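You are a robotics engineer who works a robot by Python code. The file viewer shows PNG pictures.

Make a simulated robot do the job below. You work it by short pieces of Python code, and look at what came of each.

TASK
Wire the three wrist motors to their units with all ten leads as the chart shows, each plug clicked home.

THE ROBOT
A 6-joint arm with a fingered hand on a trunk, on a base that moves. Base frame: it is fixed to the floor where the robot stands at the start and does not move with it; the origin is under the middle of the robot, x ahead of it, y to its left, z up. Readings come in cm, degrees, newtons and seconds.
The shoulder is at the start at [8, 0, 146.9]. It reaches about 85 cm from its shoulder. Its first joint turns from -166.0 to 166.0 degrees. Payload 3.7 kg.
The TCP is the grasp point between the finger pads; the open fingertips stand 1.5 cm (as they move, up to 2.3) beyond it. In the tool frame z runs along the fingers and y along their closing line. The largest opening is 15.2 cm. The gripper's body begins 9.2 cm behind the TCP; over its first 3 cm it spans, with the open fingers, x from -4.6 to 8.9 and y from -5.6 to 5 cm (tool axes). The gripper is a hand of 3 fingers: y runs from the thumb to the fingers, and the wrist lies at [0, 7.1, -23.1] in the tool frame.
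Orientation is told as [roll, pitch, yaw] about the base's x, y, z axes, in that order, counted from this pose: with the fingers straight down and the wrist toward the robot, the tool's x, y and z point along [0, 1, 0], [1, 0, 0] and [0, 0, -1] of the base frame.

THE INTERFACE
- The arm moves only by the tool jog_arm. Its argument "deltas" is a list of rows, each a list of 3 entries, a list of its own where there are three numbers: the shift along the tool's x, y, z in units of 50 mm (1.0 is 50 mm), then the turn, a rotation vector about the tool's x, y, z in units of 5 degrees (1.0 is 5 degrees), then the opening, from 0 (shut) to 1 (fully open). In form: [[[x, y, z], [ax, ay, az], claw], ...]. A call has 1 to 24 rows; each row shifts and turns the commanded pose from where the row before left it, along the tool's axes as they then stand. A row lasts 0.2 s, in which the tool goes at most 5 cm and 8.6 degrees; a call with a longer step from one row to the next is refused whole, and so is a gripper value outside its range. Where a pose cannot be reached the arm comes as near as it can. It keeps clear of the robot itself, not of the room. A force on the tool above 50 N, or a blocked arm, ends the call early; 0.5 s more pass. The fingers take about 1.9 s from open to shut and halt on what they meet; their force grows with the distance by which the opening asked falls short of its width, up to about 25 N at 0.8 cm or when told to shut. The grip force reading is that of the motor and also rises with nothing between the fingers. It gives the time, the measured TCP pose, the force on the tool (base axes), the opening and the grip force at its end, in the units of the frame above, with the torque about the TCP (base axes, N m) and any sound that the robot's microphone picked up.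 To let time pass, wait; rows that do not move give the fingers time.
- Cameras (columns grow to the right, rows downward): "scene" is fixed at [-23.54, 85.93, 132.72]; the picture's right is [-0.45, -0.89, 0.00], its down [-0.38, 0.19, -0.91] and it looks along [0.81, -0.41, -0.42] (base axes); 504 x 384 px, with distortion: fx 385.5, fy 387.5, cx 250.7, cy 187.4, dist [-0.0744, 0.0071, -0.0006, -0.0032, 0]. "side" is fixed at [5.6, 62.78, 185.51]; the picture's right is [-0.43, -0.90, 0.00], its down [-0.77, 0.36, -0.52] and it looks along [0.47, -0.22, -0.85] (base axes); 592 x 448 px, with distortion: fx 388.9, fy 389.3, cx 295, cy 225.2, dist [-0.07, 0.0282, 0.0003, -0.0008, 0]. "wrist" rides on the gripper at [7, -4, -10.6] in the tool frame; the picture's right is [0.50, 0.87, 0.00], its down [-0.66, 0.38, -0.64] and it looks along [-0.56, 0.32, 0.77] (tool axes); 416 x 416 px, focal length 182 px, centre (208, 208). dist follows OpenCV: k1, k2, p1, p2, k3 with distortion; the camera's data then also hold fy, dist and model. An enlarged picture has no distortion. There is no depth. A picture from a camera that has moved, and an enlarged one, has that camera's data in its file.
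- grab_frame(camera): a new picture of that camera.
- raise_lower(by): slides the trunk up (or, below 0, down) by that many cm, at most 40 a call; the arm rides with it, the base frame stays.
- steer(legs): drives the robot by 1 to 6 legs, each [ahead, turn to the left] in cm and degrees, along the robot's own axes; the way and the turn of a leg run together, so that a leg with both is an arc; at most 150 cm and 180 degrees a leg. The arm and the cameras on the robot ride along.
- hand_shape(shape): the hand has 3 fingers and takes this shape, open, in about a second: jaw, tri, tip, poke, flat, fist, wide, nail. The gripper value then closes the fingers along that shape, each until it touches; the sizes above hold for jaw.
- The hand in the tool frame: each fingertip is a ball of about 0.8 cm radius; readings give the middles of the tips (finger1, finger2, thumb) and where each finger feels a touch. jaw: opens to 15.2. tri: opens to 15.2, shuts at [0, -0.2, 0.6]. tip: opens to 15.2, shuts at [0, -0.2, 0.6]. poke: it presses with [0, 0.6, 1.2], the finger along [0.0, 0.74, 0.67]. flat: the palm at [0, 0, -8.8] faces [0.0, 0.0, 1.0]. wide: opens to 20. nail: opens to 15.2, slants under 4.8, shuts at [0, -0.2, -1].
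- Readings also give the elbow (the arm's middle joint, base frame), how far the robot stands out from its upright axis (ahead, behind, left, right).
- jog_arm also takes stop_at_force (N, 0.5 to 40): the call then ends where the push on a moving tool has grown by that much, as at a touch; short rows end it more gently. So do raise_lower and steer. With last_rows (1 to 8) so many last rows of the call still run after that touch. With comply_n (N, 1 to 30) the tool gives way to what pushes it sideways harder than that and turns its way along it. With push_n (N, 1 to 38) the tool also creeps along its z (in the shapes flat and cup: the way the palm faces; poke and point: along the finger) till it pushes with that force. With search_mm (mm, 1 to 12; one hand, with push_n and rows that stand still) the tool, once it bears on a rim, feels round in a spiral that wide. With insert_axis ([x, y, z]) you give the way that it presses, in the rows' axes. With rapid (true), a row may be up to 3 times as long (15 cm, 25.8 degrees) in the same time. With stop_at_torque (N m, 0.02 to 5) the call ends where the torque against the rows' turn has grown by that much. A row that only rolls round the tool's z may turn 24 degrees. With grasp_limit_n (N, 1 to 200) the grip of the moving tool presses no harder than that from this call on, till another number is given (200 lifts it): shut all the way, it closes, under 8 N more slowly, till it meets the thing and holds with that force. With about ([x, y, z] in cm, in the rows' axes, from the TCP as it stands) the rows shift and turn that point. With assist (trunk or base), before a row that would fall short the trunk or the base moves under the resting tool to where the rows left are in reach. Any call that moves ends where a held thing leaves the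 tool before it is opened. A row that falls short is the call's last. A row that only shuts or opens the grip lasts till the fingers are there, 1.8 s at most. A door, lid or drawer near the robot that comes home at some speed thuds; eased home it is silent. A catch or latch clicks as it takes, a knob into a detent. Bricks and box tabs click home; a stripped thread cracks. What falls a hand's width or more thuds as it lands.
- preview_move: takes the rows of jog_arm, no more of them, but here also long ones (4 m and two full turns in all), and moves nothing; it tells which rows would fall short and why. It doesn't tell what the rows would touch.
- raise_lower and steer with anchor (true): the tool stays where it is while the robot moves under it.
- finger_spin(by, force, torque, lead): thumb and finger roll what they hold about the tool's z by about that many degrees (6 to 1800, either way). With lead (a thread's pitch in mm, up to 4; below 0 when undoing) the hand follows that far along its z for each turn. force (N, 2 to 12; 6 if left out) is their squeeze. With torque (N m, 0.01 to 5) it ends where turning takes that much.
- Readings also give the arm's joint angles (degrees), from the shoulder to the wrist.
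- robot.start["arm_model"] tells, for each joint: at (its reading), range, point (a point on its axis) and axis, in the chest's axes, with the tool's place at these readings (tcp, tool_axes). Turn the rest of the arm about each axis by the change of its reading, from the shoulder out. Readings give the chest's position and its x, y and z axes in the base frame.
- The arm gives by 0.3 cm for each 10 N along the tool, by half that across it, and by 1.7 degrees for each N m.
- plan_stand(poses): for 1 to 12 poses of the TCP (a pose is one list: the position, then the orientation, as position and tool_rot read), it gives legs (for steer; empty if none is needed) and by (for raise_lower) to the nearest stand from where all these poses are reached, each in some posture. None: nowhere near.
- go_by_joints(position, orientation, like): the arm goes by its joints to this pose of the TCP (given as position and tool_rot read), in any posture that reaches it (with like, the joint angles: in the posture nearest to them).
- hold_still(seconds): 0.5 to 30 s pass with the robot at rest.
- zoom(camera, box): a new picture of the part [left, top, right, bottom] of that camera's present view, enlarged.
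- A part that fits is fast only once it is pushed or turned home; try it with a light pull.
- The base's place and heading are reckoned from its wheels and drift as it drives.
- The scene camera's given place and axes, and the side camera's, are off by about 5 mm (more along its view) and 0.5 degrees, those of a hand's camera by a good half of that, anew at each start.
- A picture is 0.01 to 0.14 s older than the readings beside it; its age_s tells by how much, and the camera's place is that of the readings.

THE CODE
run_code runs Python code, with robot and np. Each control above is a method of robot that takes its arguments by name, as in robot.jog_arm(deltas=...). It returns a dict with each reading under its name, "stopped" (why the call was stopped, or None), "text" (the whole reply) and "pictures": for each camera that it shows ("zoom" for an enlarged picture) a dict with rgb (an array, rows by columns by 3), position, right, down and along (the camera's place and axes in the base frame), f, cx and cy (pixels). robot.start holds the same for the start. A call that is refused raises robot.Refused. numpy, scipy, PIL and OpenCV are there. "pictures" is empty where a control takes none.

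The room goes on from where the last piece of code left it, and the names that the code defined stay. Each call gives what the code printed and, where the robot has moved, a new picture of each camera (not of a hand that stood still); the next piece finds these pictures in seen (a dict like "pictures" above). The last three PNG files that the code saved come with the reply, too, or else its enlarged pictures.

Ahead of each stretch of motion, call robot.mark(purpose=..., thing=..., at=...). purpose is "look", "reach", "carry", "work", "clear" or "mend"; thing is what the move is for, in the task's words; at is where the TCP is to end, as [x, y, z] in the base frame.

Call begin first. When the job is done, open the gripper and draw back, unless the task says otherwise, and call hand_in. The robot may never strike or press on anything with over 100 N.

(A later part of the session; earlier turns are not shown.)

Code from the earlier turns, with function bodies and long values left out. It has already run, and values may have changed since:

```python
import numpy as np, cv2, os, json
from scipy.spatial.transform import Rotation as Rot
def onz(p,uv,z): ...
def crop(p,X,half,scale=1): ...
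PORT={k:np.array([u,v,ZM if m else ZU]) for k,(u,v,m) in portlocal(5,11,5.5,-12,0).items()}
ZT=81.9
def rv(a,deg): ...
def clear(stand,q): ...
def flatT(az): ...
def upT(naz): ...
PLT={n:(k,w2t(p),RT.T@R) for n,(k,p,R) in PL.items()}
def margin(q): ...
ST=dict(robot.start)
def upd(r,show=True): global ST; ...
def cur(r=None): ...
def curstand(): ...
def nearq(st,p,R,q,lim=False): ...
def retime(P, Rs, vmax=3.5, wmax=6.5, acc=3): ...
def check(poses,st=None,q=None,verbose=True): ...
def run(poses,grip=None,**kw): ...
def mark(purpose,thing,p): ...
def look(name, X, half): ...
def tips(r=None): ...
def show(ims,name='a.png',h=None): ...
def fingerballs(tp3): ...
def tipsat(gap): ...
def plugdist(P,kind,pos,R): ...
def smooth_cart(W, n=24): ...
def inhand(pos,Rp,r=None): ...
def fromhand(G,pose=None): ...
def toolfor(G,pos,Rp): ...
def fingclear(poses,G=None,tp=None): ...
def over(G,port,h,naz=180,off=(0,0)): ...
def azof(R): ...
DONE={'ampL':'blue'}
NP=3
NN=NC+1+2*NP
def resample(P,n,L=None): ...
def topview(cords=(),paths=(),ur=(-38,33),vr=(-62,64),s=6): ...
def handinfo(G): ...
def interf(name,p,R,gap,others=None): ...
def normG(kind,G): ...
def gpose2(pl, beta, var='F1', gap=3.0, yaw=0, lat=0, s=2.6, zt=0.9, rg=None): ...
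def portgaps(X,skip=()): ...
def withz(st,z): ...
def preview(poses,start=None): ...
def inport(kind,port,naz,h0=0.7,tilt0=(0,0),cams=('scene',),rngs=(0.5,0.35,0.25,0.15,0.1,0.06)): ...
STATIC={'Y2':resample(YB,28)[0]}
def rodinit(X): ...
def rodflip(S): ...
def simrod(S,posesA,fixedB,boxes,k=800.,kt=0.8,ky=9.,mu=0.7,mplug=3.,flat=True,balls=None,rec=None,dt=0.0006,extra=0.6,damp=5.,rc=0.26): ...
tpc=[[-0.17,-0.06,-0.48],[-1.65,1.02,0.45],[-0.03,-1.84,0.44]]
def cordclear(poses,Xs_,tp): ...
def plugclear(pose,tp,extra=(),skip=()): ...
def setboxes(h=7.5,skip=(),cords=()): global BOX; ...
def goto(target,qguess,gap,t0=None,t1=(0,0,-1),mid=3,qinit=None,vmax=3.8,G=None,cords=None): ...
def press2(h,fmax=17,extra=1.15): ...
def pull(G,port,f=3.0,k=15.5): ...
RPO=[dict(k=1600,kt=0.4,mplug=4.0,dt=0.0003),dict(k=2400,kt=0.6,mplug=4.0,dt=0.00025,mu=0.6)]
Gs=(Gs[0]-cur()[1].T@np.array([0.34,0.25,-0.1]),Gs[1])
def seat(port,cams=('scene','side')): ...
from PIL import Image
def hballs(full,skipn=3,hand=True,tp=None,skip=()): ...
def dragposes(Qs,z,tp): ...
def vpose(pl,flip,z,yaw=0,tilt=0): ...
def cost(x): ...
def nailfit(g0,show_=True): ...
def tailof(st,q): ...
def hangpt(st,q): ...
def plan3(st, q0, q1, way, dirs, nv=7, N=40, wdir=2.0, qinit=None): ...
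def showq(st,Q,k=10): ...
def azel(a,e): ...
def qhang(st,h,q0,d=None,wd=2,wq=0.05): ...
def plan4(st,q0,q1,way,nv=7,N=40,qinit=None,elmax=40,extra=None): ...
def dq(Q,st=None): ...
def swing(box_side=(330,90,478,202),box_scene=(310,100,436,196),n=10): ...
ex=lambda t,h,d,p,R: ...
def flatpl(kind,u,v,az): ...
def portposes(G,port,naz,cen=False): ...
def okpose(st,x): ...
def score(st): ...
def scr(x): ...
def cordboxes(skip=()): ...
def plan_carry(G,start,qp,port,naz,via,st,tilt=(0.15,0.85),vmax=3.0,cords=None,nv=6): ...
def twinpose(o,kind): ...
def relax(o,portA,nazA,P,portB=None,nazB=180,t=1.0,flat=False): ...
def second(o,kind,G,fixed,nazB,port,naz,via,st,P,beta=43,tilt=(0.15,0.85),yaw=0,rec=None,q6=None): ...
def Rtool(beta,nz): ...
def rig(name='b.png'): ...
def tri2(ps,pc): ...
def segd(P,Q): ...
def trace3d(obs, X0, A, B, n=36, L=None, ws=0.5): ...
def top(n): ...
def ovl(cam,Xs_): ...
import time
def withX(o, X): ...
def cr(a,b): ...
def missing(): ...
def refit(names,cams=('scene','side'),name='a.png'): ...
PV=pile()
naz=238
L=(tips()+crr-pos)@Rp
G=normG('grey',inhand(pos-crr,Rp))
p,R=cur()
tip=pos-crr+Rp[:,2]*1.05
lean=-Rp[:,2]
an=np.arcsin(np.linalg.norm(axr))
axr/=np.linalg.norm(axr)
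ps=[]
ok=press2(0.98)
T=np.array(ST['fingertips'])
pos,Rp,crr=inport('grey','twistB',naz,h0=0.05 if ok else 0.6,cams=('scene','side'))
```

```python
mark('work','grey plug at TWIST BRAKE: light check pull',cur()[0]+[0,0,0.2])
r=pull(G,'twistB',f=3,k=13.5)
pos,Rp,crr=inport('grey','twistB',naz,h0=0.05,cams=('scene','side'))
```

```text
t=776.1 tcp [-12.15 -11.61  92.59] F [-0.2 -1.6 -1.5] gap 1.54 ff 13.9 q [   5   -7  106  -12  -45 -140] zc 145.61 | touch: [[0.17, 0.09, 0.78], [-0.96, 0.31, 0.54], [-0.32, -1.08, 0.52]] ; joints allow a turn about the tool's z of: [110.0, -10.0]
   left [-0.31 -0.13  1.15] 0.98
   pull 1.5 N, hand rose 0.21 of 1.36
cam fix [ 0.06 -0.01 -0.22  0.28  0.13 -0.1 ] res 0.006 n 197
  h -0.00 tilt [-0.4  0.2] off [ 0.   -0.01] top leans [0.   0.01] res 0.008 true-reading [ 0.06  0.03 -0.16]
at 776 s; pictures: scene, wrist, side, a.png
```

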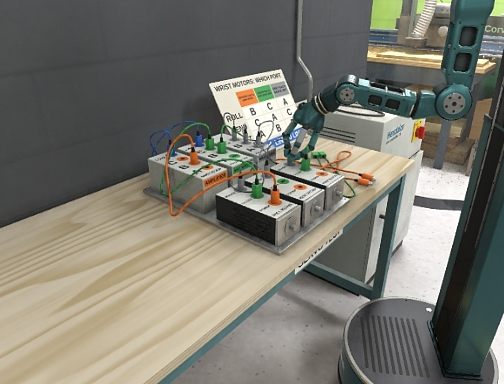

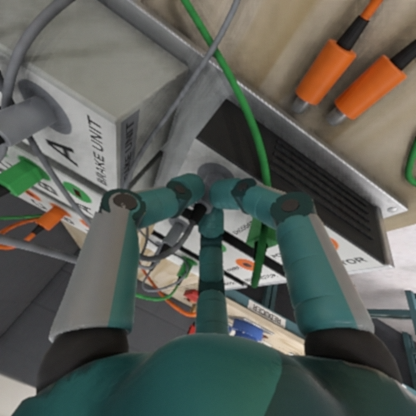

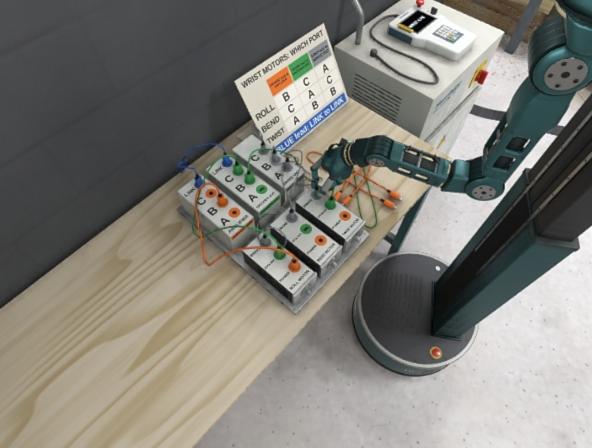

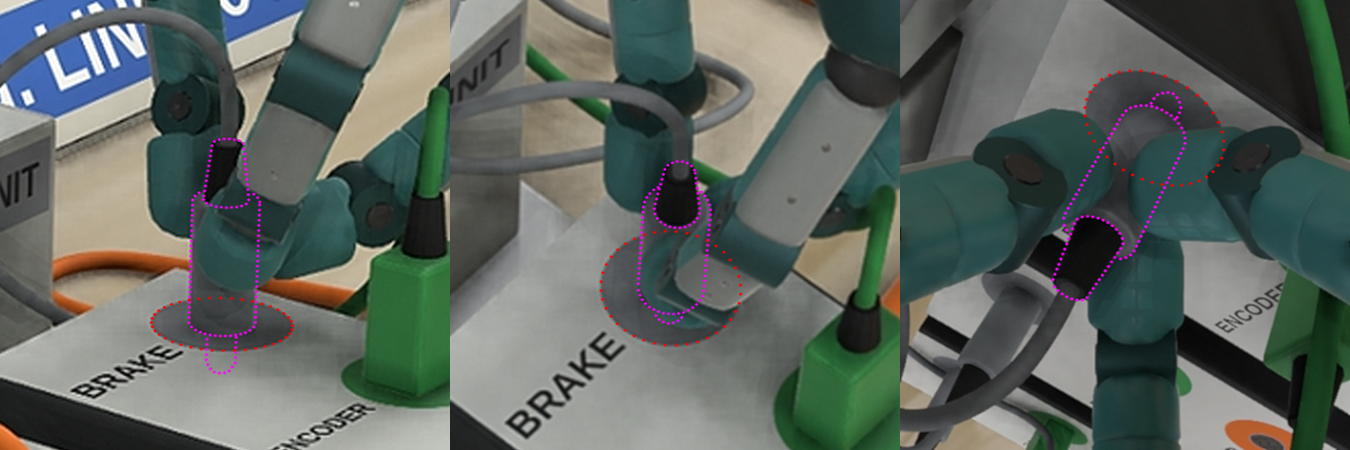

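```python
DONE['twistB']='grey'
def backout(thing,dist=11,gap=2.8,up=0.8,off=(0,0,0),f=None):
    p,R=cur(); a=R[:,2]; off=np.array(off,float)
    ps=retime(*smooth_cart([(p,R),(p-a*2.5+[0,0,up*0.7],R),(p-a*dist*0.55+[0,0,up],R),(p-a*dist+[0,0,up],R)]),vmax=2.4,wmax=6,acc=2); c=check(ps)
    ps=[(p+off,R)]+[(x+off,y) for x,y in ps]
    if c['m']>2 and preview(ps):
        mark('clear',thing,ps[-1][0]); return run(ps,grip=gap/15.2,**({} if f is None else dict(stop_at_force=f)))
r=backout('grey plug at TWIST BRAKE',dist=12,gap=2.7,off=(0.05,0.15,-0.15))
print('twistB',np.round(seat('twistB')[:2],2),'twistE',np.round(seat('twistE')[:2],2))
RV=rig()
X=np.array([-17,-32,82.5]); show([crop(look(cm,X,8),X,200,2)['rgb'] for cm in('side','scene')],h=800)
```

```text
rows 7 margins [152.  57.  13. 153.  45.  21.] hand 2.9 arm 13.4 maxdq 5 end [  12.   -8.  134.   -3.  -70. -151.]
   preview: every row is in reach
t=778.2 tcp [-14.97 -15.74 104.42] F [-0.8  0.6  0.3] gap 2.77 ff 0.0 q [  12   -8  134   -3  -70 -151] zc 145.49 | joints allow a turn about the tool's z of: [60.0, -10.0]
   left [ 0.14  0.08 -0.28] 0.38
twistB [0.   2.29] twistE [-0.   0.1]
at 778 s; pictures: scene, wrist, side, b.png, c.png, a.png
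```

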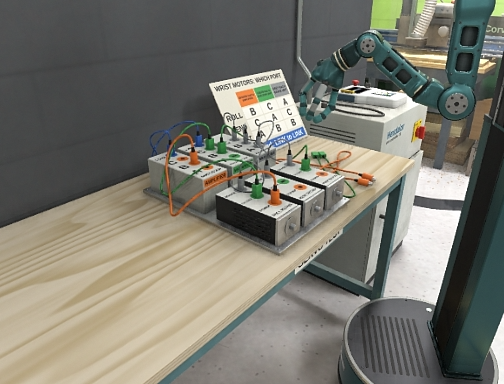

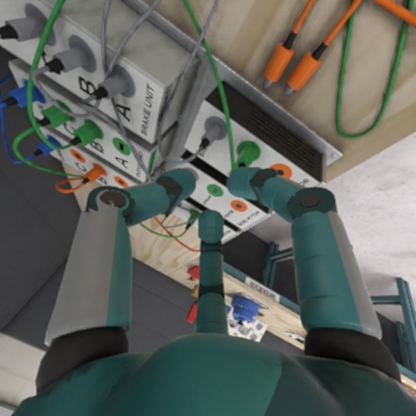

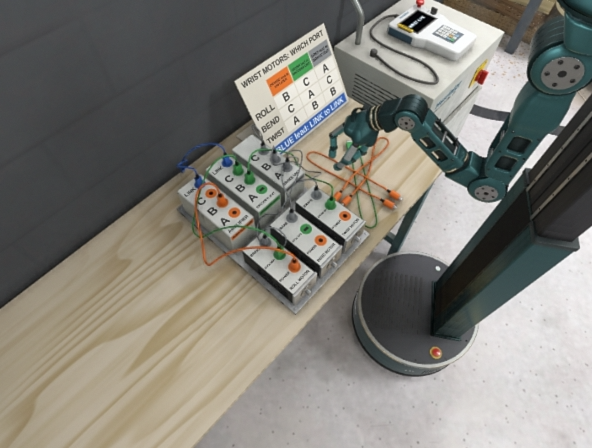

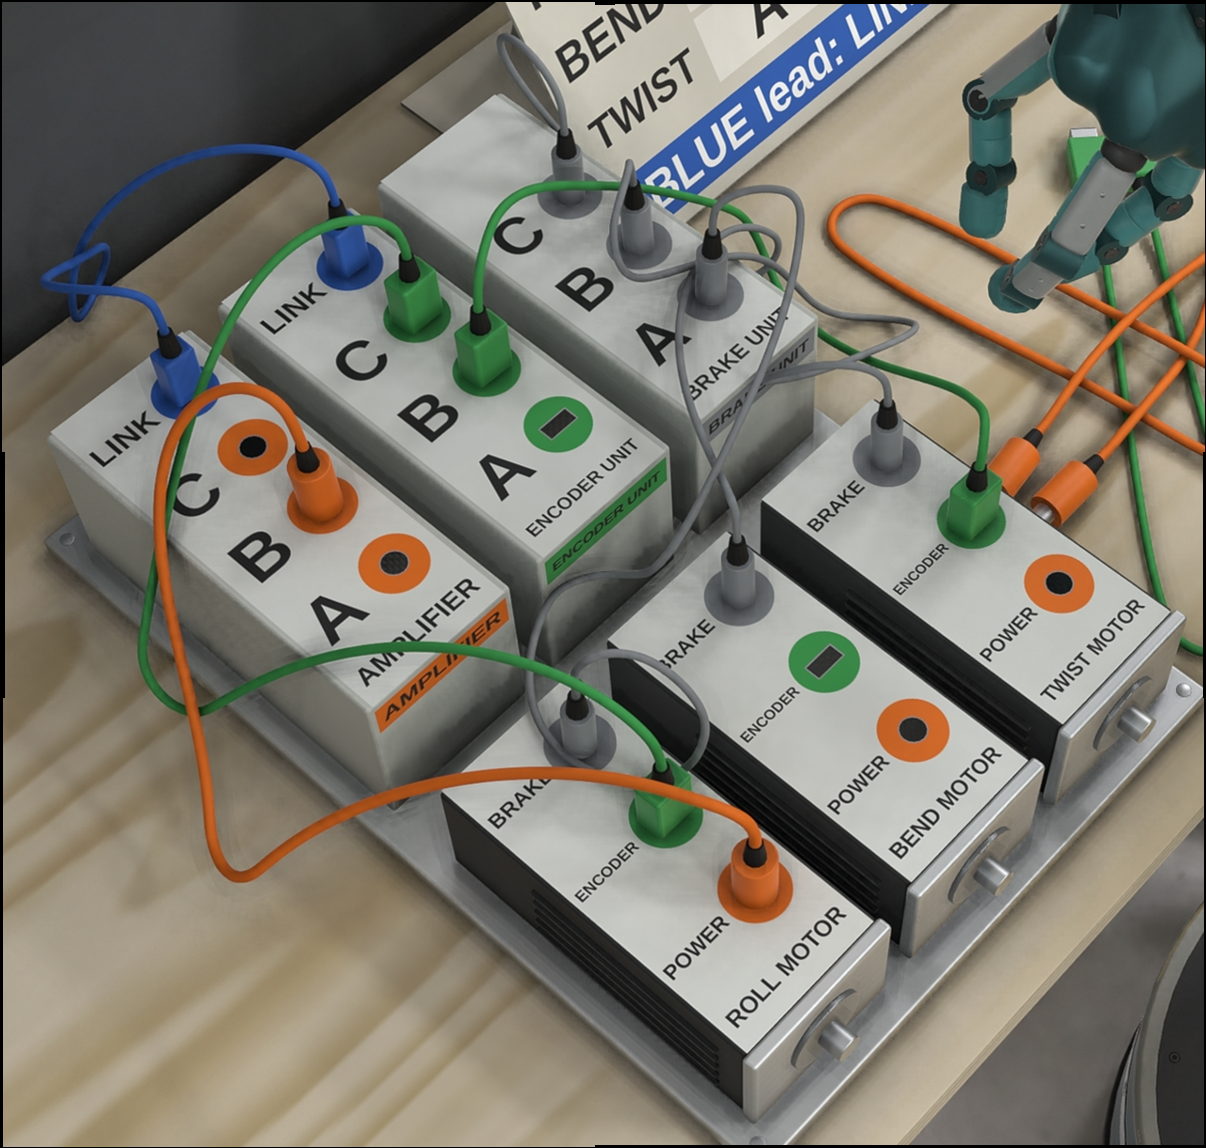

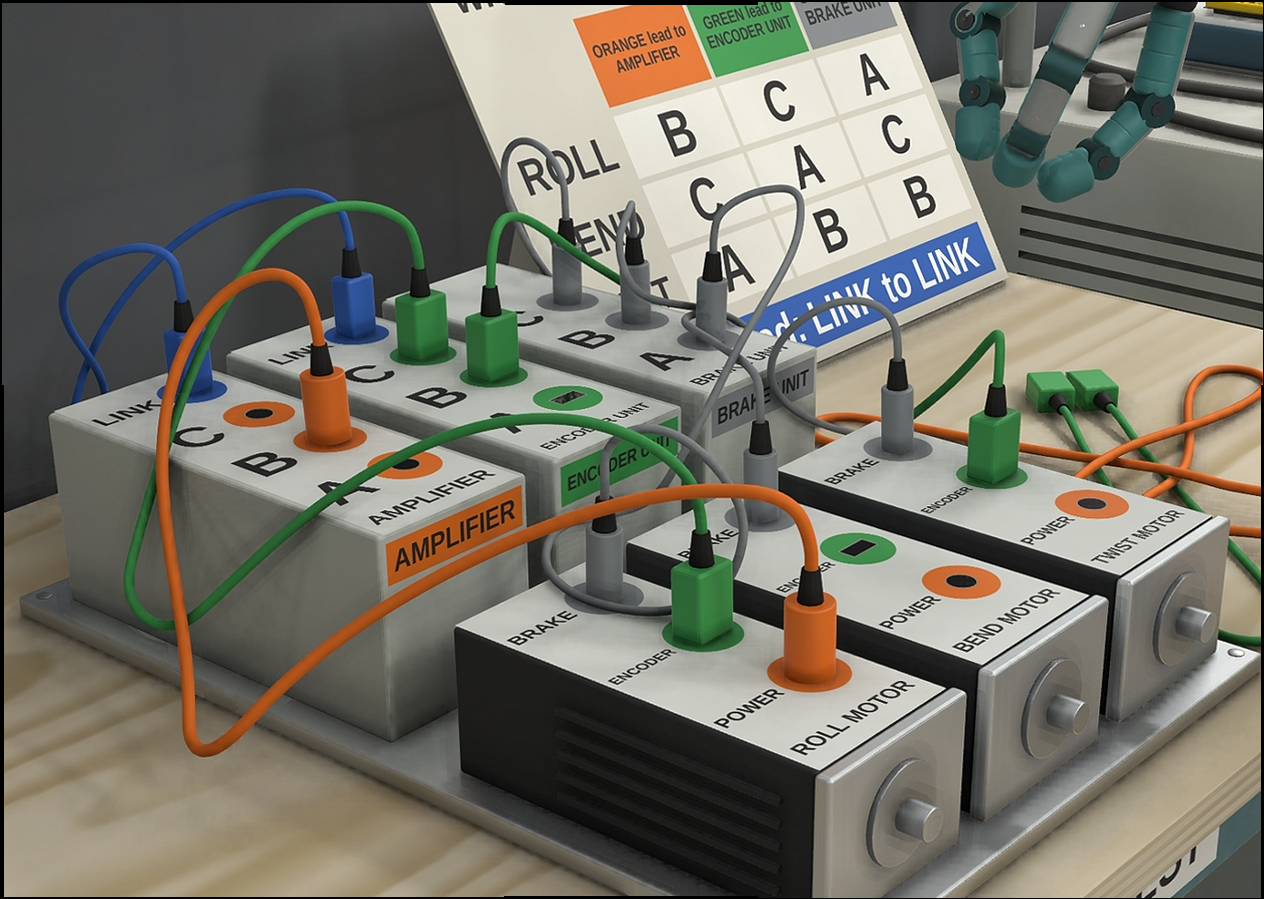

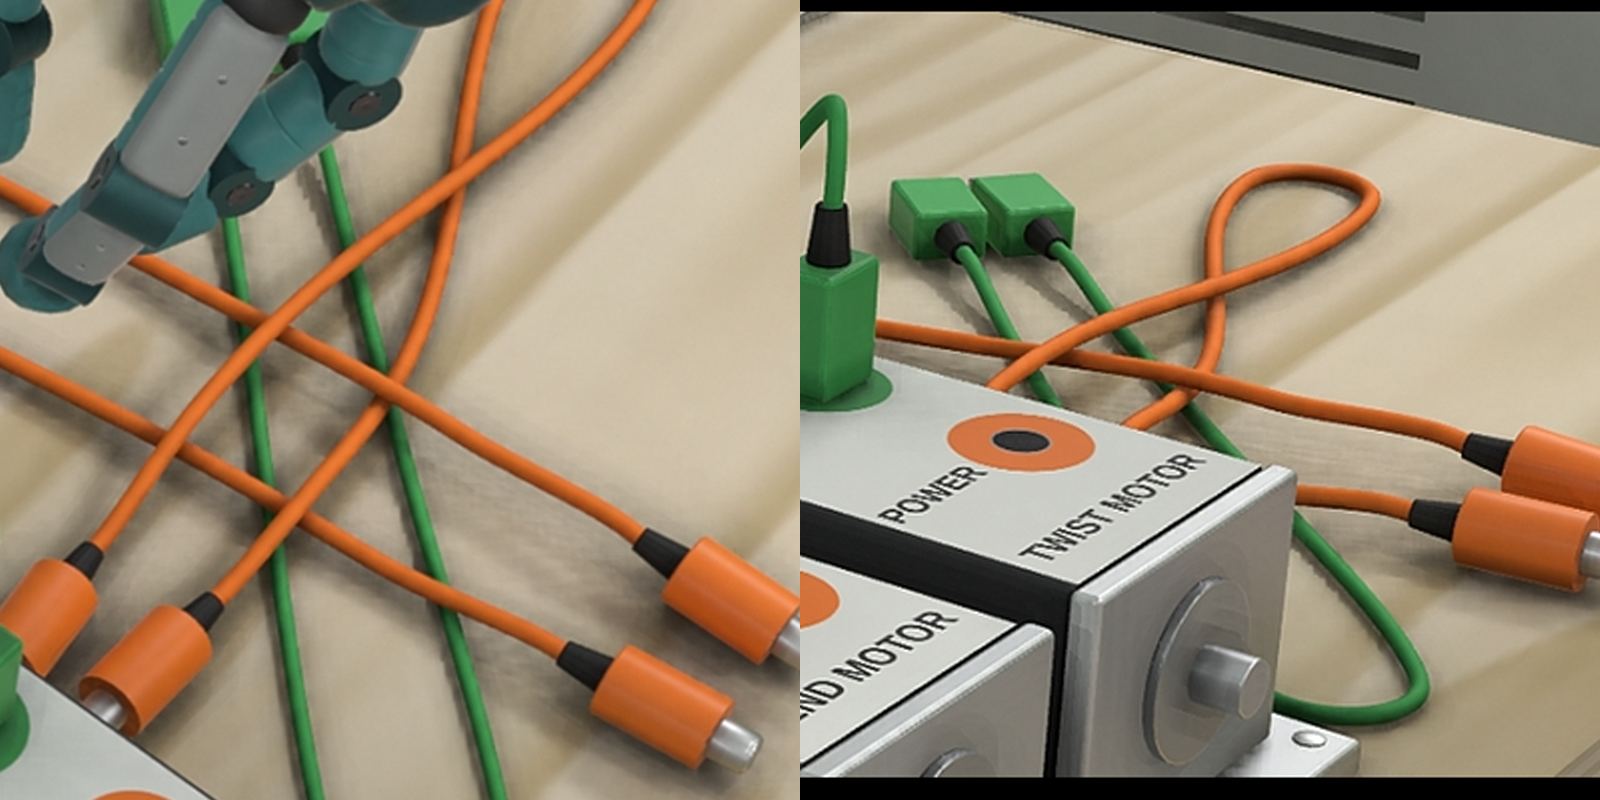

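```python
def looseclear(pose,tp,skip):
    B=fingerballs(tp); P=B[:,:3]@pose[1].T+pose[0]; m={}
    for n,(k,p_,R_) in PLT.items():
        if n in skip: continue
        d=min(float((x-B[:,3]).min()) for x in plugdist(P,k,p_,R_))
        if d<2: m[n]=round(d,1)
    return m
for n_ in('Y3a','Y3b'): PLT.pop(n_,None)
for nm in('O2a','O2b','O1b'):
    pl=PLT[nm]
    for be in(42,48):
        for yw in(-25,-12,0,12,25):
            x=gpose2(pl,be,gap=3.1,s=2.4,yaw=yw); o_=[okpose(withz(curstand(),zc),x) for zc in(145.5,147.7)]; o2=[okpose(withz(curstand(),zc),(x[0]+[0,0,10],x[1])) for zc in(145.5,147.7)]
            print(nm,be,yw,[None if o is None else round(float(o[0])) for o in o_+o2],None if o_[1] is None else (o_[1][1].round().astype(int).tolist(),np.round(clear(withz(curstand(),147.7),o_[1][1]),1).tolist()),looseclear(x,tipsat(3.1),(nm,)))
```

```text
O2a 42 -25 [11, 17, None, None] ([39, 16, 50, 26, -98, -40], [5.0, 15.4]) {'O2b': -1.5}
O2a 42 -12 [11, 12, None, None] ([37, 26, 32, 20, -96, -52], [5.0, 15.4]) {'O2b': -1.4}
O2a 42 0 [9, None, None, None] None {'O2b': -1.2}
O2a 42 12 [None, None, None, None] None {'O2b': -0.9}
O2a 42 25 [None, None, None, None] None {'O2b': -0.6}
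O2a 48 -25 [8, 14, None, None] ([35, 15, 55, 23, -101, -32], [5.8, 16.8]) {'O2b': -1.4}
O2a 48 -12 [8, 15, None, None] ([34, 23, 42, 17, -100, -44], [5.8, 16.8]) {'O2b': -1.3}
O2a 48 0 [10, 3, None, None] ([32, 33, 23, 11, -93, -55], [5.8, 15.1]) {'O2b': -1.2}
O2a 48 12 [3, None, None, None] None {'O2b': -0.9}
O2a 48 25 [None, None, None, None] None {'O2b': -0.6}
O2b 42 -25 [9, 14, None, None] ([42, 6, 65, 29, -101, -34], [5.0, 15.4]) {'O2a': 0.1}
O2b 42 -12 [6, 12, None, None] ([40, 13, 55, 22, -103, -45], [5.0, 15.4]) {'O2a': -0.4}
O2b 42 0 [6, 13, None, None] ([38, 20, 44, 16, -102, -55], [5.0, 15.4]) {'O2a': -0.9}
O2b 42 12 [8, 6, None, None] ([35, 30, 26, 10, -96, -64], [5.0, 15.4]) {'O2a': -1.2}
O2b 42 25 [3, None, None, None] None {'O2a': -1.4}
O2b 48 -25 [7, 12, None, None] ([38, 6, 68, 26, -103, -27], [5.8, 16.8]) {'O2a': 0.1}
O2b 48 -12 [4, 10, None, None] ([37, 12, 60, 20, -105, -38], [5.8, 16.8]) {'O2a': -0.4}
O2b 48 0 [4, 10, None, None] ([35, 17, 52, 14, -105, -48], [5.8, 16.8]) {'O2a': -0.8}
O2b 48 12 [5, 13, None, None] ([32, 24, 41, 8, -102, -58], [5.8, 16.1]) {'O2a': -1.1}
O2b 48 25 [8, 4, None, None] ([29, 33, 24, 1, -95, -67], [5.8, 13.3]) {'O2a': -1.4}
O1b 42 -25 [10, 16, None, None] ([35, 19, 45, -23, -99, -110], [5.0, 15.4]) {'O1a': 0.7}
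O1b 42 -12 [12, 19, None, None] ([29, 18, 46, -27, -96, -116], [5.0, 13.7]) {'O1a': 0.3}
O1b 42 0 [15, 21, None, None] ([24, 17, 49, -31, -94, -122], [5.0, 10.5]) {'O1a': -0.3}
O1b 42 12 [18, 23, None, 2] ([19, 14, 53, -34, -92, -128], [5.0, 7.5]) {'O1a': -0.8}
O1b 42 25 [21, 26, 2, 6] ([14, 11, 58, -37, -89, -135], [4.9, 4.9]) {'O1a': -1.2}
O1b 48 -25 [9, 14, None, None] ([34, 13, 58, -25, -101, -109], [5.8, 16.3]) {'O1a': 0.7}
O1b 48 -12 [12, 17, None, None] ([28, 12, 60, -28, -98, -116], [5.8, 13.3]) {'O1a': 0.3}
O1b 48 0 [15, 20, None, None] ([24, 10, 62, -31, -95, -122], [5.8, 10.6]) {'O1a': -0.3}
O1b 48 12 [18, 23, None, 4] ([19, 8, 65, -34, -92, -128], [5.8, 8.3]) {'O1a': -0.6}
O1b 48 25 [22, 27, 4, 8] ([14, 5, 69, -36, -88, -135], [5.8, 6.4]) {'O1a': -1.2}
at 778 s; pictures: none, as the robot has not moved
```

```python
def lying(cam,pts,a,b,z=ZT+0.5):
    P=[onz(cam,np.array(p_,float),z) for p_ in pts]; A=PLT[a]; B=PLT[b]
    C,L=resample(np.vstack([A[1]-4.65*A[2][:,2],P,B[1]-4.65*B[2][:,2]]),NN-2*NP)
    X=np.vstack([[C[0]+A[2][:,2]*1.5*(NP-i) for i in range(NP)],C,[C[-1]+B[2][:,2]*1.5*(i+1) for i in range(NP)]]); print(a,b,round(L,1)); return X
cam=PV[0]
XL={'O1':lying(cam,[(480,635),(410,598),(340,563),(260,522),(180,480),(125,447),(103,415),(108,390),(135,382),(180,394),(260,432),(340,472),(400,503),(455,535),(520,572)],'O1a','O1b'),
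'O2':lying(cam,[(335,570),(365,525),(400,492),(440,462),(490,432),(540,395),(575,355),(590,320),(575,300),(548,294),(520,312),(500,360),(488,420),(480,475),(465,515),(440,555),(405,597)],'O2a','O2b'),
'G3':lying(cam,[(372,440),(382,510),(395,590),(408,690),(425,775),(450,818),(480,833),(508,822),(516,790),(505,720),(485,640),(460,545),(435,465)],'G3a','G3b')}
for k_,X in XL.items(): print(k_,X[::3,:2].round().astype(int).tolist())
ms,mc=RV
obs=[(ms,[(984,420),(972,392),(940,378),(900,368),(860,352),(822,333),(775,280),(755,235),(730,207),(680,192),(610,184),(550,187),(510,205),(485,240),(478,285)]),(mc,[(999,350),(997,332),(975,358),(945,392),(918,416),(640,290),(600,265),(550,230),(515,214),(497,235),(490,270)])]
X,L=trace3d(obs,np.vstack([top('twistE')[0],[(-17,-13,96),(-13,-16,92),(-6,-18,87),(0,-20,84),(5,-20,85),(8,-17,91),(8,-11,96),(7,-4,100)],top('encB')[0]]),top('twistE'),top('encB'),n=36,L=63); STATIC['G2']=resample(X,46)[0]; print('G2',L,X[::2].round().astype(int).tolist())
obs=[(ms,[(886,385),(870,368),(830,367),(785,376),(768,382),(800,375),(850,357),(890,342),(916,326),(895,318),(850,317),(815,300),(790,275),(760,260),(725,258),(690,268),(650,278),(620,268),(611,235),(617,195),(628,162)]),(mc,[(897,335),(885,308),(855,299),(810,313),(778,350),(775,385),(800,415),(845,432),(690,305),(650,297),(625,270),(620,230),(630,203)])]
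X,L=trace3d(obs,np.vstack([top('twistB')[0],[(-11,-10.5,97),(-7,-9,96),(-6,-10,91),(-7,-15,87),(-7,-21,85),(-4,-21,84),(-2,-17,89),(1,-14,93),(1,-10,94),(2,-7.5,97),(4,-9.5,99.8)],top('brkB')[0]]),top('twistB'),top('brkB'),n=36,L=63); STATIC['Y3']=resample(X,46)[0]; print('Y3',L,X[::2].round().astype(int).tolist())
im=topview([((90,90,255),x) for x in STATIC.values()]+[('orange',XL['O1']),((200,60,0),XL['O2']),('green',XL['G3'])],ur=(-38,22),vr=(-64,30),s=12); Image.fromarray(im).save('a.png')
Image.fromarray(ovl(ms,[STATIC['G2'],STATIC['Y3']])[100:600,450:1100]).save('b.png')
```

```text
O1a O1b 63.2
O2a O2b 63.1
G3a G3b 63.1
O1 [[-30, -28], [-25, -28], [-21, -28], [-17, -27], [-12, -26], [-8, -26], [-3, -25], [1, -25], [5, -27], [2, -30], [-2, -31], [-7, -31], [-11, -32], [-16, -32], [-20, -33], [-25, -32], [-29, -32]]
O2 [[-15, -17], [-14, -22], [-13, -26], [-12, -31], [-13, -35], [-14, -40], [-14, -44], [-14, -48], [-11, -52], [-9, -48], [-11, -44], [-13, -40], [-15, -36], [-17, -32], [-17, -27], [-17, -23], [-18, -18]]
G3 [[-3, -40], [-6, -37], [-9, -34], [-13, -31], [-16, -28], [-19, -24], [-22, -21], [-25, -18], [-29, -17], [-29, -21], [-25, -25], [-22, -28], [-19, -31], [-15, -34], [-12, -36], [-8, -39], [-5, -42]]
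G2 61.05408585489284 [[-18, -11, 95], [-16, -13, 96], [-14, -15, 94], [-12, -16, 91], [-9, -17, 89], [-7, -18, 87], [-5, -19, 84], [-2, -19, 83], [2, -20, 82], [5, -20, 84], [6, -20, 87], [6, -18, 90], [7, -15, 92], [7, -12, 94], [8, -10, 96], [8, -7, 99], [7, -4, 100], [6, -1, 99]]
Y3 61.82957074640045 [[-12, -11, 95], [-11, -10, 98], [-8, -8, 97], [-6, -8, 94], [-5, -10, 91], [-6, -13, 89], [-8, -15, 88], [-9, -18, 87], [-8, -21, 86], [-4, -21, 85], [-2, -19, 86], [-1, -17, 89], [0, -15, 92], [1, -12, 94], [1, -9, 95], [2, -7, 97], [3, -8, 100], [5, -11, 99]]
at 778 s; pictures: a.png, b.png
```

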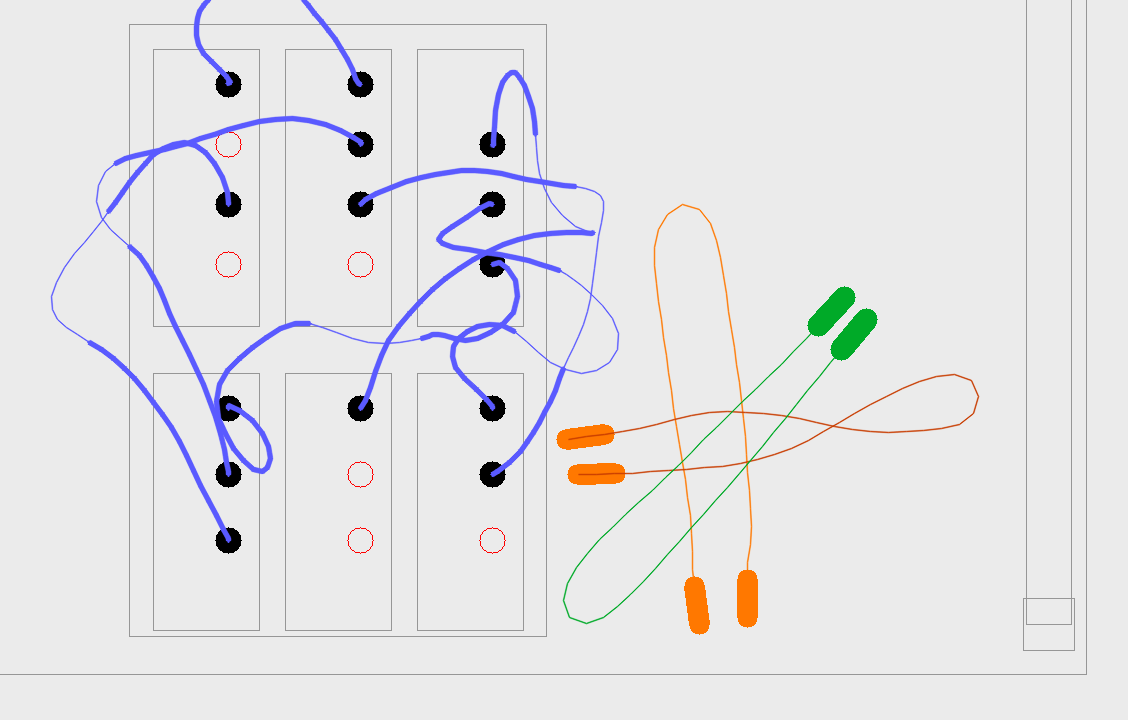

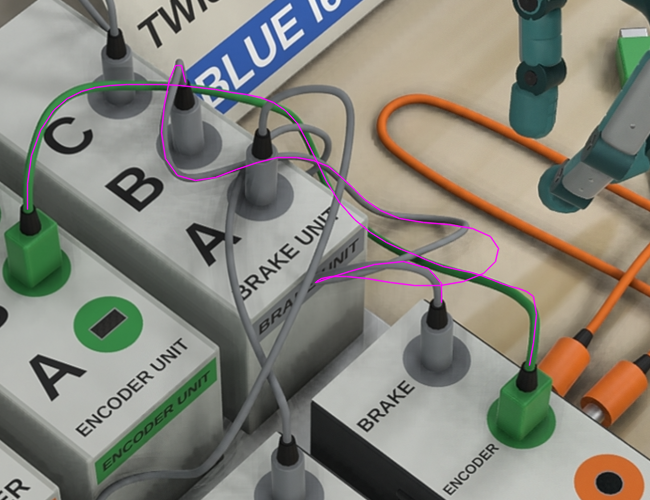

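```python
S_O1=rodinit(XL['O1']); S_G3=rodinit(XL['G3'])
S_O2=dict(X=XL['O2'].copy(),N=np.tile([0,0,1.],(NN-1,1)),O=rodinit(XL['O1'][::-1].copy())['O'])
def plugpath(pl,way,n):
    # way: (u,v,z,az,pitch)
    W=np.array([[*pl[1],azof(pl[2]),0]]+list(way),float); W[:,3]=np.degrees(np.unwrap(np.radians(W[:,3])))
    s=np.r_[0,np.cumsum(np.linalg.norm(np.diff(W[:,:3],axis=0),axis=1)+0.1*np.abs(np.diff(W[:,3])))]; from scipy.interpolate import PchipInterpolator as PC
    Y=PC(s,W)(np.linspace(0,s[-1],n)); return [(y[:3],flatT(y[3])@rv([1,0,0],y[4])) for y in Y]
print((flatT(0)@rv([1,0,0],20))[:,2])
def simfree(S,PA,P=RPO[0],fixed=None,rec=None,flat=False): return simrod(S,PA,None if fixed is None else (PORT[fixed],upT(180)),cordboxes([fixed]),balls=hballs(None,hand=False),flat=flat,rec=rec,**P)
def viewrods(L,name='a.png',ur=(-40,22),vr=(-66,25),s=6):
    ims=[topview([((150,150,255),x) for x in STATIC.values()]+[((0,0,0) if i==0 else (200,60,0),X) for i,X in enumerate(Xs_)],ur=ur,vr=vr,s=s) for Xs_ in L]
    while len(ims)%3 and len(ims)>3: ims.append(ims[0]*0)
    Image.fromarray(np.vstack([np.hstack(ims[i:i+3]) for i in range(0,len(ims),3)])).save(name)
t0=time.time(); T1={}
for nm,way in {'a':[(-14.6,-18,86.5,98,10),(-20,-28,88,125,15),(-26,-42,87,155,10),(-28,-50,83,170,0)],
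               'b':[(-14.6,-18,86.5,98,10),(-20,-28,88,115,15),(-25,-38,87,130,10),(-27,-43,83,140,0)]}.items():
    T1[nm]=simfree(S_O2,plugpath(PLT['O2a'],way,14)); print(nm,T1[nm]['X'][::3].round().astype(int).tolist(),time.time()-t0)
viewrods([[T1[k_]['X'],XL['O1'],XL['G3']] for k_ in T1])
```

```text
[ 0.93969262  0.         -0.34202014]
a [[-28, -50, 83], [-23, -51, 83], [-19, -52, 83], [-15, -53, 82], [-10, -54, 82], [-6, -54, 82], [-1, -54, 82], [3, -53, 82], [6, -51, 82], [3, -47, 82], [-1, -46, 82], [-5, -43, 82], [-8, -40, 82], [-11, -37, 82], [-14, -33, 82], [-16, -29, 83], [-18, -25, 83]] 10.741728782653809
b [[-27, -43, 83], [-23, -46, 83], [-20, -49, 83], [-17, -52, 82], [-13, -54, 82], [-9, -55, 82], [-4, -54, 82], [0, -53, 82], [3, -50, 82], [0, -47, 82], [-4, -45, 82], [-8, -42, 82], [-11, -38, 82], [-13, -35, 82], [-15, -31, 82], [-17, -26, 83], [-18, -22, 83]] 21.005736351013184
at 778 s; pictures: a.png
```

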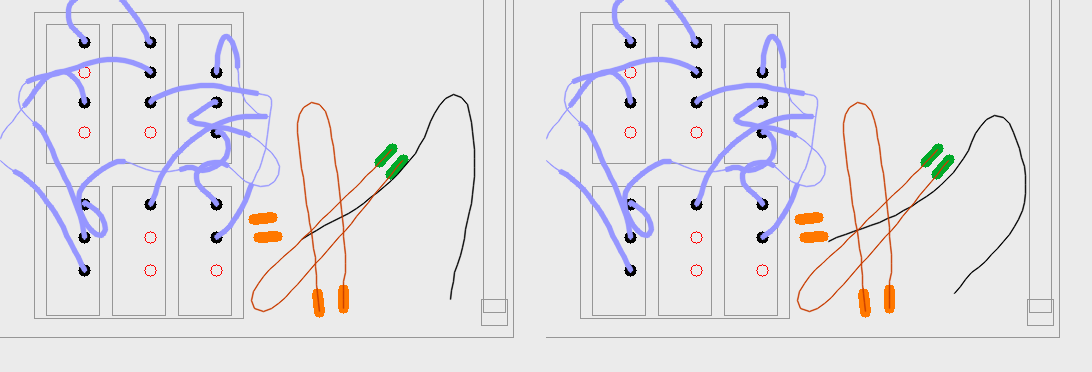

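```python
handinfo(Gs); print(Gs)
pl=PLT['O2a']
def marg(st,poses,q=None):
    out=[]
    for x in poses:
        o=okpose(st,x); out.append(None if o is None else int(o[0]))
    return out
for zc in(145.5,147.5):
    st=withz(curstand(),zc)
    for be in(42,50):
        for yw in(0,-10):
            x=gpose2(pl,be,gap=3.0,s=2.4,yaw=yw); plv=('orange',pl[1],flatT(azof(pl[2])+yw)); Gt=((plv[1]-x[0])@x[1],x[1].T@plv[2])
            for pit in(0,15):
                way=[(-14.8,-18.3,86.3,98+yw,pit*0.6),(-20,-28,87.5,122,pit),(-26,-42,86.5,155,pit*0.6),(-28,-50.5,83,170,0)]
                print(zc,be,yw,pit,marg(st,[(x[0]+[0,0,4],x[1])]+[toolfor(Gt,*y) for y in plugpath(plv,way,12)]))
```

```text
tips in plug frame [[0.21, 2.42, -0.59], [-1.64, -0.59, -2.02], [2.1, -0.41, -2.22]] beta 28
(array([0.12879235, 0.46637803, 2.23669308]), array([[ 0.49930099,  0.77879767,  0.37970082],
       [-0.86478931,  0.4210072 ,  0.27366474],
       [ 0.05327268, -0.46500228,  0.88370521]]))
145.5 42 0 0 [0, 8, 1, None, None, None, 0, 3, 7, 11, 16, 23, 13]
145.5 42 0 15 [0, 8, None, None, None, None, None, None, 4, 9, 15, 22, 13]
145.5 42 -10 0 [None, 11, None, None, None, None, 1, 3, 7, 11, 16, 23, 14]
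145.5 42 -10 15 [None, 11, None, None, None, None, None, None, 3, 8, 14, 22, 14]
145.5 50 0 0 [None, 9, None, None, None, None, None, 1, 5, 10, 15, 23, 31]
145.5 50 0 15 [None, 9, None, None, None, None, None, 0, 5, 10, 16, 23, 31]
145.5 50 -10 0 [None, 7, None, None, None, None, None, 0, 4, 9, 15, 22, 31]
145.5 50 -10 15 [None, 7, None, None, None, None, None, None, 4, 10, 15, 23, 31]
147.5 42 0 0 [6, None, 7, 5, 4, 5, 7, 10, 13, 17, 17, 9, None]
147.5 42 0 15 [6, None, 1, None, None, None, None, 3, 8, 13, 19, 26, None]
147.5 42 -10 0 [4, 10, 5, 3, 3, 6, 8, 10, 13, 17, 18, 10, None]
147.5 42 -10 15 [4, 10, 0, None, None, None, None, 3, 7, 12, 18, 26, None]
147.5 50 0 0 [2, 11, 3, 0, None, 0, 2, 6, 9, 14, 20, 27, 27]
147.5 50 0 15 [2, 11, None, None, None, None, None, 4, 9, 14, 20, 27, 27]
147.5 50 -10 0 [1, 13, 2, None, None, 0, 2, 5, 9, 14, 19, 27, 27]
147.5 50 -10 15 [1, 13, None, None, None, None, None, 3, 8, 14, 19, 27, 27]
at 778 s; pictures: none, as the robot has not moved
```

```python
def truemarg(st,poses,q):
    out=[]
    for x in poses:
        q2=nearq(st,*x,q)
        if q2 is None: out.append(None); continue
        q=q2; out.append((int(margin(q).min()),int(q[2])))
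    return out
for zc in(146.3,147.0):
    st=withz(curstand(),zc); be=44; yw=-6
    x=gpose2(pl,be,gap=3.0,s=2.4,yaw=yw); plv=('orange',pl[1],flatT(azof(pl[2])+yw)); Gt=((plv[1]-x[0])@x[1],x[1].T@plv[2]); q=okpose(st,x)[1]; print(zc,q.round())
    for pit in(0,-6):
        for daz in(0,15):
            way=[(-14.8,-18.3,86.3,98+yw+daz*0.3,pit*0.6),(-19,-28,86.8,122+daz,pit),(-25.5,-41,86.3,155+daz*0.5,0),(-28,-50,83.3,170,3)]
            print('  ',pit,daz,truemarg(st,[toolfor(Gt,*y) for y in plugpath(plv,way,12)],q))
```

```text
146.3 [  35.   26.   37.   16. -101.  -52.]
   0 0 [(14, 37), (1, 54), (0, 51), (2, 45), (4, 40), (6, 40), (8, 42), (10, 45), (13, 48), (18, 50), (24, 50), (32, 48)]
   0 15 [(14, 37), (3, 49), (4, 41), (8, 31), (13, 25), (12, 30), (12, 38), (12, 45), (14, 50), (18, 52), (24, 52), (32, 48)]
   -6 0 [(14, 37), (4, 49), (4, 42), (10, 26), None, None, (16, 23), (12, 38), (13, 47), (17, 51), (24, 51), (32, 48)]
   -6 15 [(14, 37), (5, 43), (11, 25), None, None, None, None, (15, 36), (15, 48), (18, 53), (24, 53), (32, 48)]
147.0 [ 35.  28.  32.  16. -98. -53.]
   0 0 [(17, 31), (3, 51), (2, 48), (4, 41), (7, 36), (9, 35), (11, 38), (13, 42), (15, 45), (19, 46), (26, 47), (34, 45)]
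   0 15 [(17, 31), (5, 46), (7, 37), (13, 23), None, (17, 22), (14, 33), (14, 41), (16, 47), (20, 49), (26, 49), (34, 45)]
   -6 0 [(17, 31), (6, 45), (7, 38), None, None, None, None, (15, 33), (16, 43), (19, 48), (26, 48), (34, 45)]
   -6 15 [(17, 31), (8, 39), None, None, None, None, None, (18, 30), (17, 44), (19, 50), (26, 50), (34, 45)]
at 778 s; pictures: none, as the robot has not moved
```

```python
st=withz(curstand(),146.8)
def simcarry(S,pl,Gp,port,naz,via,st,P,fixed=None,beta=43,yaw=0,tilt=(0.1,0.75),rec=None,flat=False,cords=None,lift=1.0):
    pg,Rg=gpose2(pl,beta,gap=3.0,s=2.4,yaw=yaw); start=(pg+[0,0,lift],Rg); qp=okpose(st,start)[1]
    Dn,full,c=plan_carry(Gp,start,qp,port,naz,via,st,tilt=tilt,cords=cords)
    print('  ',[fromhand(Gp,x)[0].round().astype(int).tolist() for x in full[::3]])
    fl=full+[over(Gp,port,h,naz) for h in(1.5,0.7,0,0)]; PA=[(pl[1],pl[2])]+[fromhand(Gp,x) for x in fl]
    o=simrod(S,PA,None if fixed is None else (PORT[fixed[0]],upT(fixed[1])),cordboxes([port]+([] if fixed is None else [fixed[0]])),balls=hballs([start]+fl,tp=tpc),flat=flat,rec=rec,**P)
    print('  ',o['X'][::3].round().astype(int).tolist(),portgaps(o['X'],[port])); return o,full
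t0=time.time(); T2={}
for nm,(naz_,via) in {'a':(205,[(-28,-31,89),(-26,-24,95),(-24,-15,97),(-23,-11.3,94.5)]),'b':(205,[(-24,-31,90),(-15,-25,99),(-16,-16,102),(-22,-11.5,97)])}.items():
    T2[nm]=simcarry(rodflip(S_O1),PLT['O1b'],Gs,'twistP',naz_,via,st,RPO[0],yaw=-10); print(time.time()-t0)
viewrods([[T2[k_][0]['X'],T1['b']['X'],XL['G3']] for k_ in T2])
```

```text
rows 19 margins [129.  52.  27. 104.   5.  42.] hand 6.4 arm 7.8 maxdq 11 end [-35. -14. 112. -60. -89. -74.]
   [[-29, -32, 84], [-29, -32, 86], [-27, -30, 90], [-26, -25, 94], [-25, -20, 97], [-23, -13, 96], [-23, -11, 92]]
   [[-23, -11, 90], [-23, -11, 94], [-20, -12, 98], [-16, -13, 98], [-12, -14, 96], [-8, -15, 94], [-5, -17, 92], [-1, -18, 90], [2, -18, 87], [0, -19, 84], [-4, -21, 83], [-8, -23, 82], [-13, -24, 82], [-17, -26, 82], [-21, -27, 83], [-26, -28, 83], [-30, -29, 83]] {}
79.39384484291077
  rows 21 margins [129.  52.  27. 103.   5.  43.] hand 6.6 arm 8.9 maxdq 9 end [-35. -14. 112. -60. -89. -74.]
   [[-29, -32, 84], [-26, -31, 88], [-20, -29, 94], [-15, -26, 99], [-14, -20, 102], [-20, -13, 101], [-23, -11, 93]]
   [[-23, -11, 90], [-23, -11, 94], [-20, -12, 98], [-16, -13, 98], [-12, -15, 97], [-9, -16, 95], [-5, -18, 93], [-1, -20, 91], [2, -20, 89], [0, -19, 85], [-4, -20, 84], [-9, -21, 83], [-13, -22, 82], [-17, -24, 82], [-21, -26, 82], [-25, -27, 83], [-30, -29, 83]] {}
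159.7761344909668
at 778 s; pictures: a.png
```

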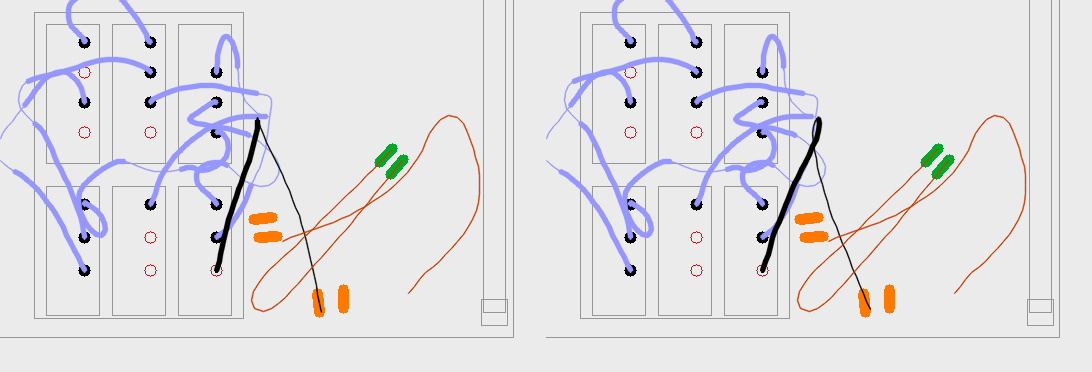

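```python
t0=time.time()
for nm,way in {'c':[(-14.8,-18.0,86.4,100,0),(-20.5,-24,86.8,118,0),(-26.5,-33,86.8,128,0),(-29,-40,85,128,0),(-29,-41,83,128,0)],
               'd':[(-14.8,-18.0,86.4,100,0),(-20.5,-24,86.8,125,0),(-27,-33,87,145,0),(-29.5,-44,86,145,0),(-29.5,-47,83,145,0)],
               'e':[(-14.8,-18.0,86.4,100,0),(-20.5,-24,86.8,125,0),(-27,-33,87,150,0),(-29.5,-46,86,160,0),(-29.5,-50,83,160,0)]}.items():
    T1[nm]=simfree(S_O2,plugpath(PLT['O2a'],way,16)); print(nm,T1[nm]['X'][::3].round().astype(int).tolist(),time.time()-t0)
    x=gpose2(pl,44,gap=3.0,s=2.4,yaw=-6); plv=('orange',pl[1],flatT(azof(pl[2])-6)); Gt=((plv[1]-x[0])@x[1],x[1].T@plv[2]); q=okpose(st,x)[1]
    print('   ',truemarg(st,[toolfor(Gt,*y) for y in plugpath(plv,way,14)],q))
viewrods([[T1[k_]['X'],XL['O1'],XL['G3']] for k_ in 'cde'])
```

```text
c [[-29, -41, 83], [-26, -45, 83], [-24, -48, 83], [-21, -52, 82], [-17, -54, 82], [-12, -55, 82], [-8, -54, 82], [-4, -53, 82], [-1, -50, 82], [-3, -46, 82], [-7, -44, 82], [-10, -41, 82], [-13, -37, 82], [-15, -33, 82], [-16, -29, 82], [-17, -24, 83], [-18, -20, 83]] 15.008593797683716
    [(16, 33), (7, 43), (5, 42), (4, 42), (2, 46), (0, 50), (0, 53), (0, 56), (0, 59), (0, 61), (0, 61), (3, 60), (8, 54), (16, 41)]
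d [[-29, -47, 83], [-26, -50, 83], [-22, -52, 83], [-18, -54, 82], [-14, -56, 82], [-9, -55, 82], [-5, -55, 82], [-1, -54, 82], [2, -51, 82], [-1, -47, 82], [-5, -45, 82], [-8, -43, 82], [-11, -39, 82], [-13, -35, 82], [-15, -31, 82], [-16, -27, 83], [-18, -23, 83]] 28.991990566253662
    [(16, 33), (6, 44), (6, 40), (4, 40), (3, 44), (2, 48), (1, 52), (2, 57), (2, 60), (4, 62), (6, 61), (10, 58), (15, 51), (26, 28)]
e [[-29, -50, 83], [-25, -52, 83], [-21, -53, 83], [-17, -54, 82], [-12, -55, 82], [-8, -55, 82], [-3, -54, 82], [1, -53, 82], [4, -51, 82], [1, -47, 82], [-3, -46, 82], [-6, -43, 82], [-10, -40, 82], [-12, -36, 82], [-14, -32, 82], [-16, -28, 83], [-18, -24, 83]] 42.96877431869507
    [(16, 33), (5, 44), (5, 40), (4, 42), (2, 46), (2, 50), (2, 54), (2, 59), (4, 61), (7, 62), (11, 62), (16, 59), (21, 52), (29, 31)]
at 778 s; pictures: a.png
```

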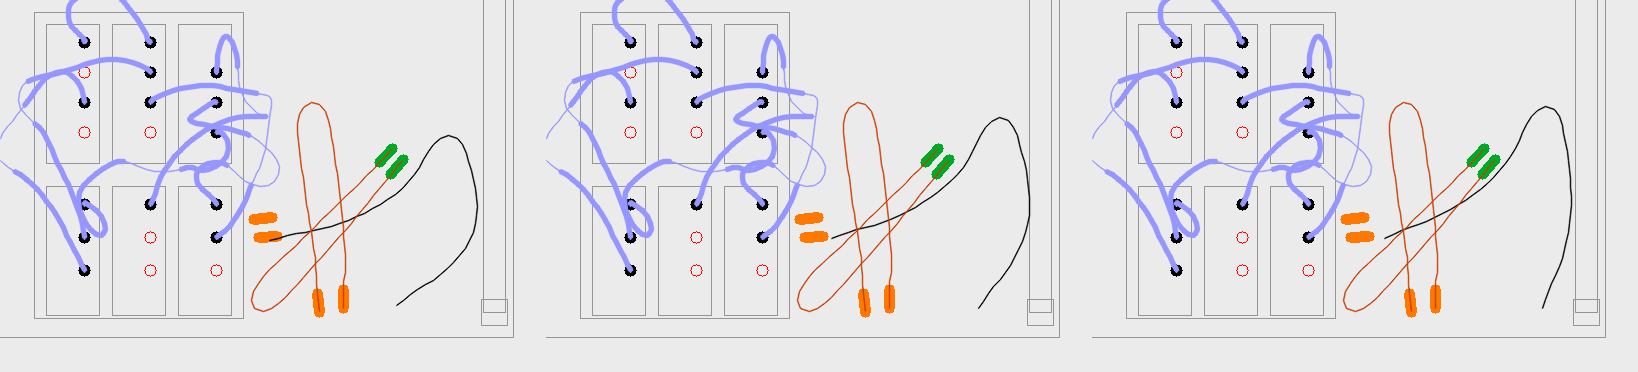

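```python
pl=PLT['O2a']; st=withz(curstand(),146.8)
be=44; yw=-3
def gp(gap,zt,lat=0): return gpose2(pl,be,gap=gap,s=2.3,yaw=yw,zt=zt,lat=lat)
print('lat dir',pl[2][:,0].round(2))
sg=np.sign(pl[2][0,0])
A=[gp(4.4,4.6,sg*1.3),gp(4.4,2.75,sg*1.3),gp(4.4,2.45,sg*0.7),gp(4.4,2.05,-sg*0.05),gp(3.7,1.4,-sg*0.1),gp(3.1,0.9,0)]; GA=[4.4,4.4,4.4,4.4,3.7,3.1]
q=okpose(st,A[-1])[1]; print(truemarg(st,A,q))
for x,g in zip(A,GA):
    T=x[0]+tipsat(g)@x[1].T; setboxes(); print(T.round(1).tolist(),interf('O2a',*x,g),fingclear([x],tp=tipsat(g)),cordclear([x],[STATIC['G2'],STATIC['Y3']],tipsat(g)),cordclear([x],[XL['O1']+[0,0,0.3]],tipsat(g)))
way=[(-14.8,-18,86.2,102,0),(-19,-26,86.3,125,0),(-24,-36,85.8,135,0),(-28,-42,84.3,135,0),(-28.3,-42.3,83,135,0)]
x=A[-1]; plv=('orange',pl[1],flatT(azof(pl[2])+yw)); Gt=((plv[1]-x[0])@x[1],x[1].T@plv[2])
print(truemarg(st,[toolfor(Gt,*y) for y in plugpath(plv,way,14)],q))
```

```text
lat dir [-0.99 -0.14  0.  ]
[(5, 45), (12, 35), (11, 37), (11, 39), (14, 34), (18, 28)]
[[-13.2, -16.7, 89.8], [-10.4, -19.6, 86.5], [-15.6, -20.0, 86.5]] {} 1.97 [-0.1] [5.2]
[[-13.2, -16.7, 87.9], [-10.4, -19.6, 84.6], [-15.6, -20.0, 84.7]] {'O2a': [0.27, 0.9], 'O2b': [0.38, 1.18]} 1.74 [0.1] [3.7]
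[[-13.8, -16.7, 87.6], [-11.0, -19.6, 84.4], [-16.2, -20.1, 84.4]] {'O2a': [0.52, 1.15], 'O2b': [-0.24, 0.6]} 1.44 [0.7] [3.4]
[[-14.6, -16.8, 87.2], [-11.7, -19.7, 83.9], [-16.9, -20.1, 84.0]] {'O2b': [-0.96, -0.04]} 1.04 [1.4] [3.0]
[[-14.6, -17.0, 86.2], [-12.1, -19.6, 83.3], [-16.7, -20.0, 83.3]] {'O2a': [0.35, 0.96], 'O2b': [-1.34, -0.44]} 0.39 [1.9] [2.4]
[[-14.5, -17.2, 85.4], [-12.2, -19.5, 82.8], [-16.3, -19.9, 82.8]] {'O2a': [0.16, 0.79], 'O2b': [-1.24, -0.59]} -0.11 [2.2] [1.9]
[(18, 28), (7, 40), (7, 37), (9, 33), (9, 31), (9, 33), (8, 35), (8, 38), (9, 39), (9, 41), (10, 43), (11, 45), (14, 44), (21, 35)]
at 778 s; pictures: none, as the robot has not moved
```

```python
mark('reach','top orange plug, to undo the weave of the two orange leads',A[-1][0])
r=upd(robot.raise_lower(by=1.35))
hov=gp(4.4,4.0,sg*1.2)
poses,c=goto(hov,[35,20,45,15,-108,-55],4.4,t0=(-0.2,-0.9,0.0),t1=(0,0.45,-0.9),mid=2.5)
print(c['Q'][::2].round().astype(int).tolist()); print(cordclear(poses,list(STATIC.values()),tipsat(4.4))); print([plugclear(x,tipsat(4.4)) for x in poses])
```

```text
t=778.8 tcp [-15.   -15.74 105.72] F [ 0.9 -0.4 -0.8] gap 2.77 ff 0.0 q [  12   -8  135   -3  -70 -151] zc 146.98 | 
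  rows 24 margins [125.  58.  13. 147.   7.  22.] hand 6.3 arm 15.1 maxdq 8 end [  34.   27.   44.   15. -108.  -52.]
   [[-15, -16, 106], [-15, -16, 104], [-14, -18, 101], [-14, -19, 98], [-14, -20, 94], [-14, -21, 91], [-14, -21, 89], [-13, -19, 88]]
   finger clearance -0.49 self 6.5
[[12, -8, 134, -3, -72, -150], [16, -5, 132, -1, -77, -142], [21, -4, 127, 1, -81, -133], [25, -3, 121, 3, -84, -124], [28, -2, 115, 5, -87, -115], [32, 0, 108, 6, -89, -106], [35, 1, 101, 8, -92, -98], [37, 3, 93, 11, -94, -89], [38, 6, 85, 13, -98, -79], [39, 10, 75, 15, -101, -70], [38, 16, 63, 17, -106, -60], [35, 25, 48, 16, -108, -53]]
[8.3, 8.2, 7.7, 7.2, 6.6, 6.1, 5.6, 5.2, 4.9, 4.6, 4.3, 4.1, 3.9, 3.6, 3.4, 3.2, 3.2, 2.6, 1.7, 1.0, 0.5, 0.1, -0.1, -0.2]
[10.4, 10.2, 9.8, 9.2, 8.7, 8.2, 7.7, 7.1, 6.5, 6.1, 5.9, 6.0, 6.0, 5.9, 5.8, 5.8, 5.7, 5.6, 5.4, 5.2, 5.0, 4.4, 4.0, 3.9]
at 779 s; pictures: scene, wrist, side
```

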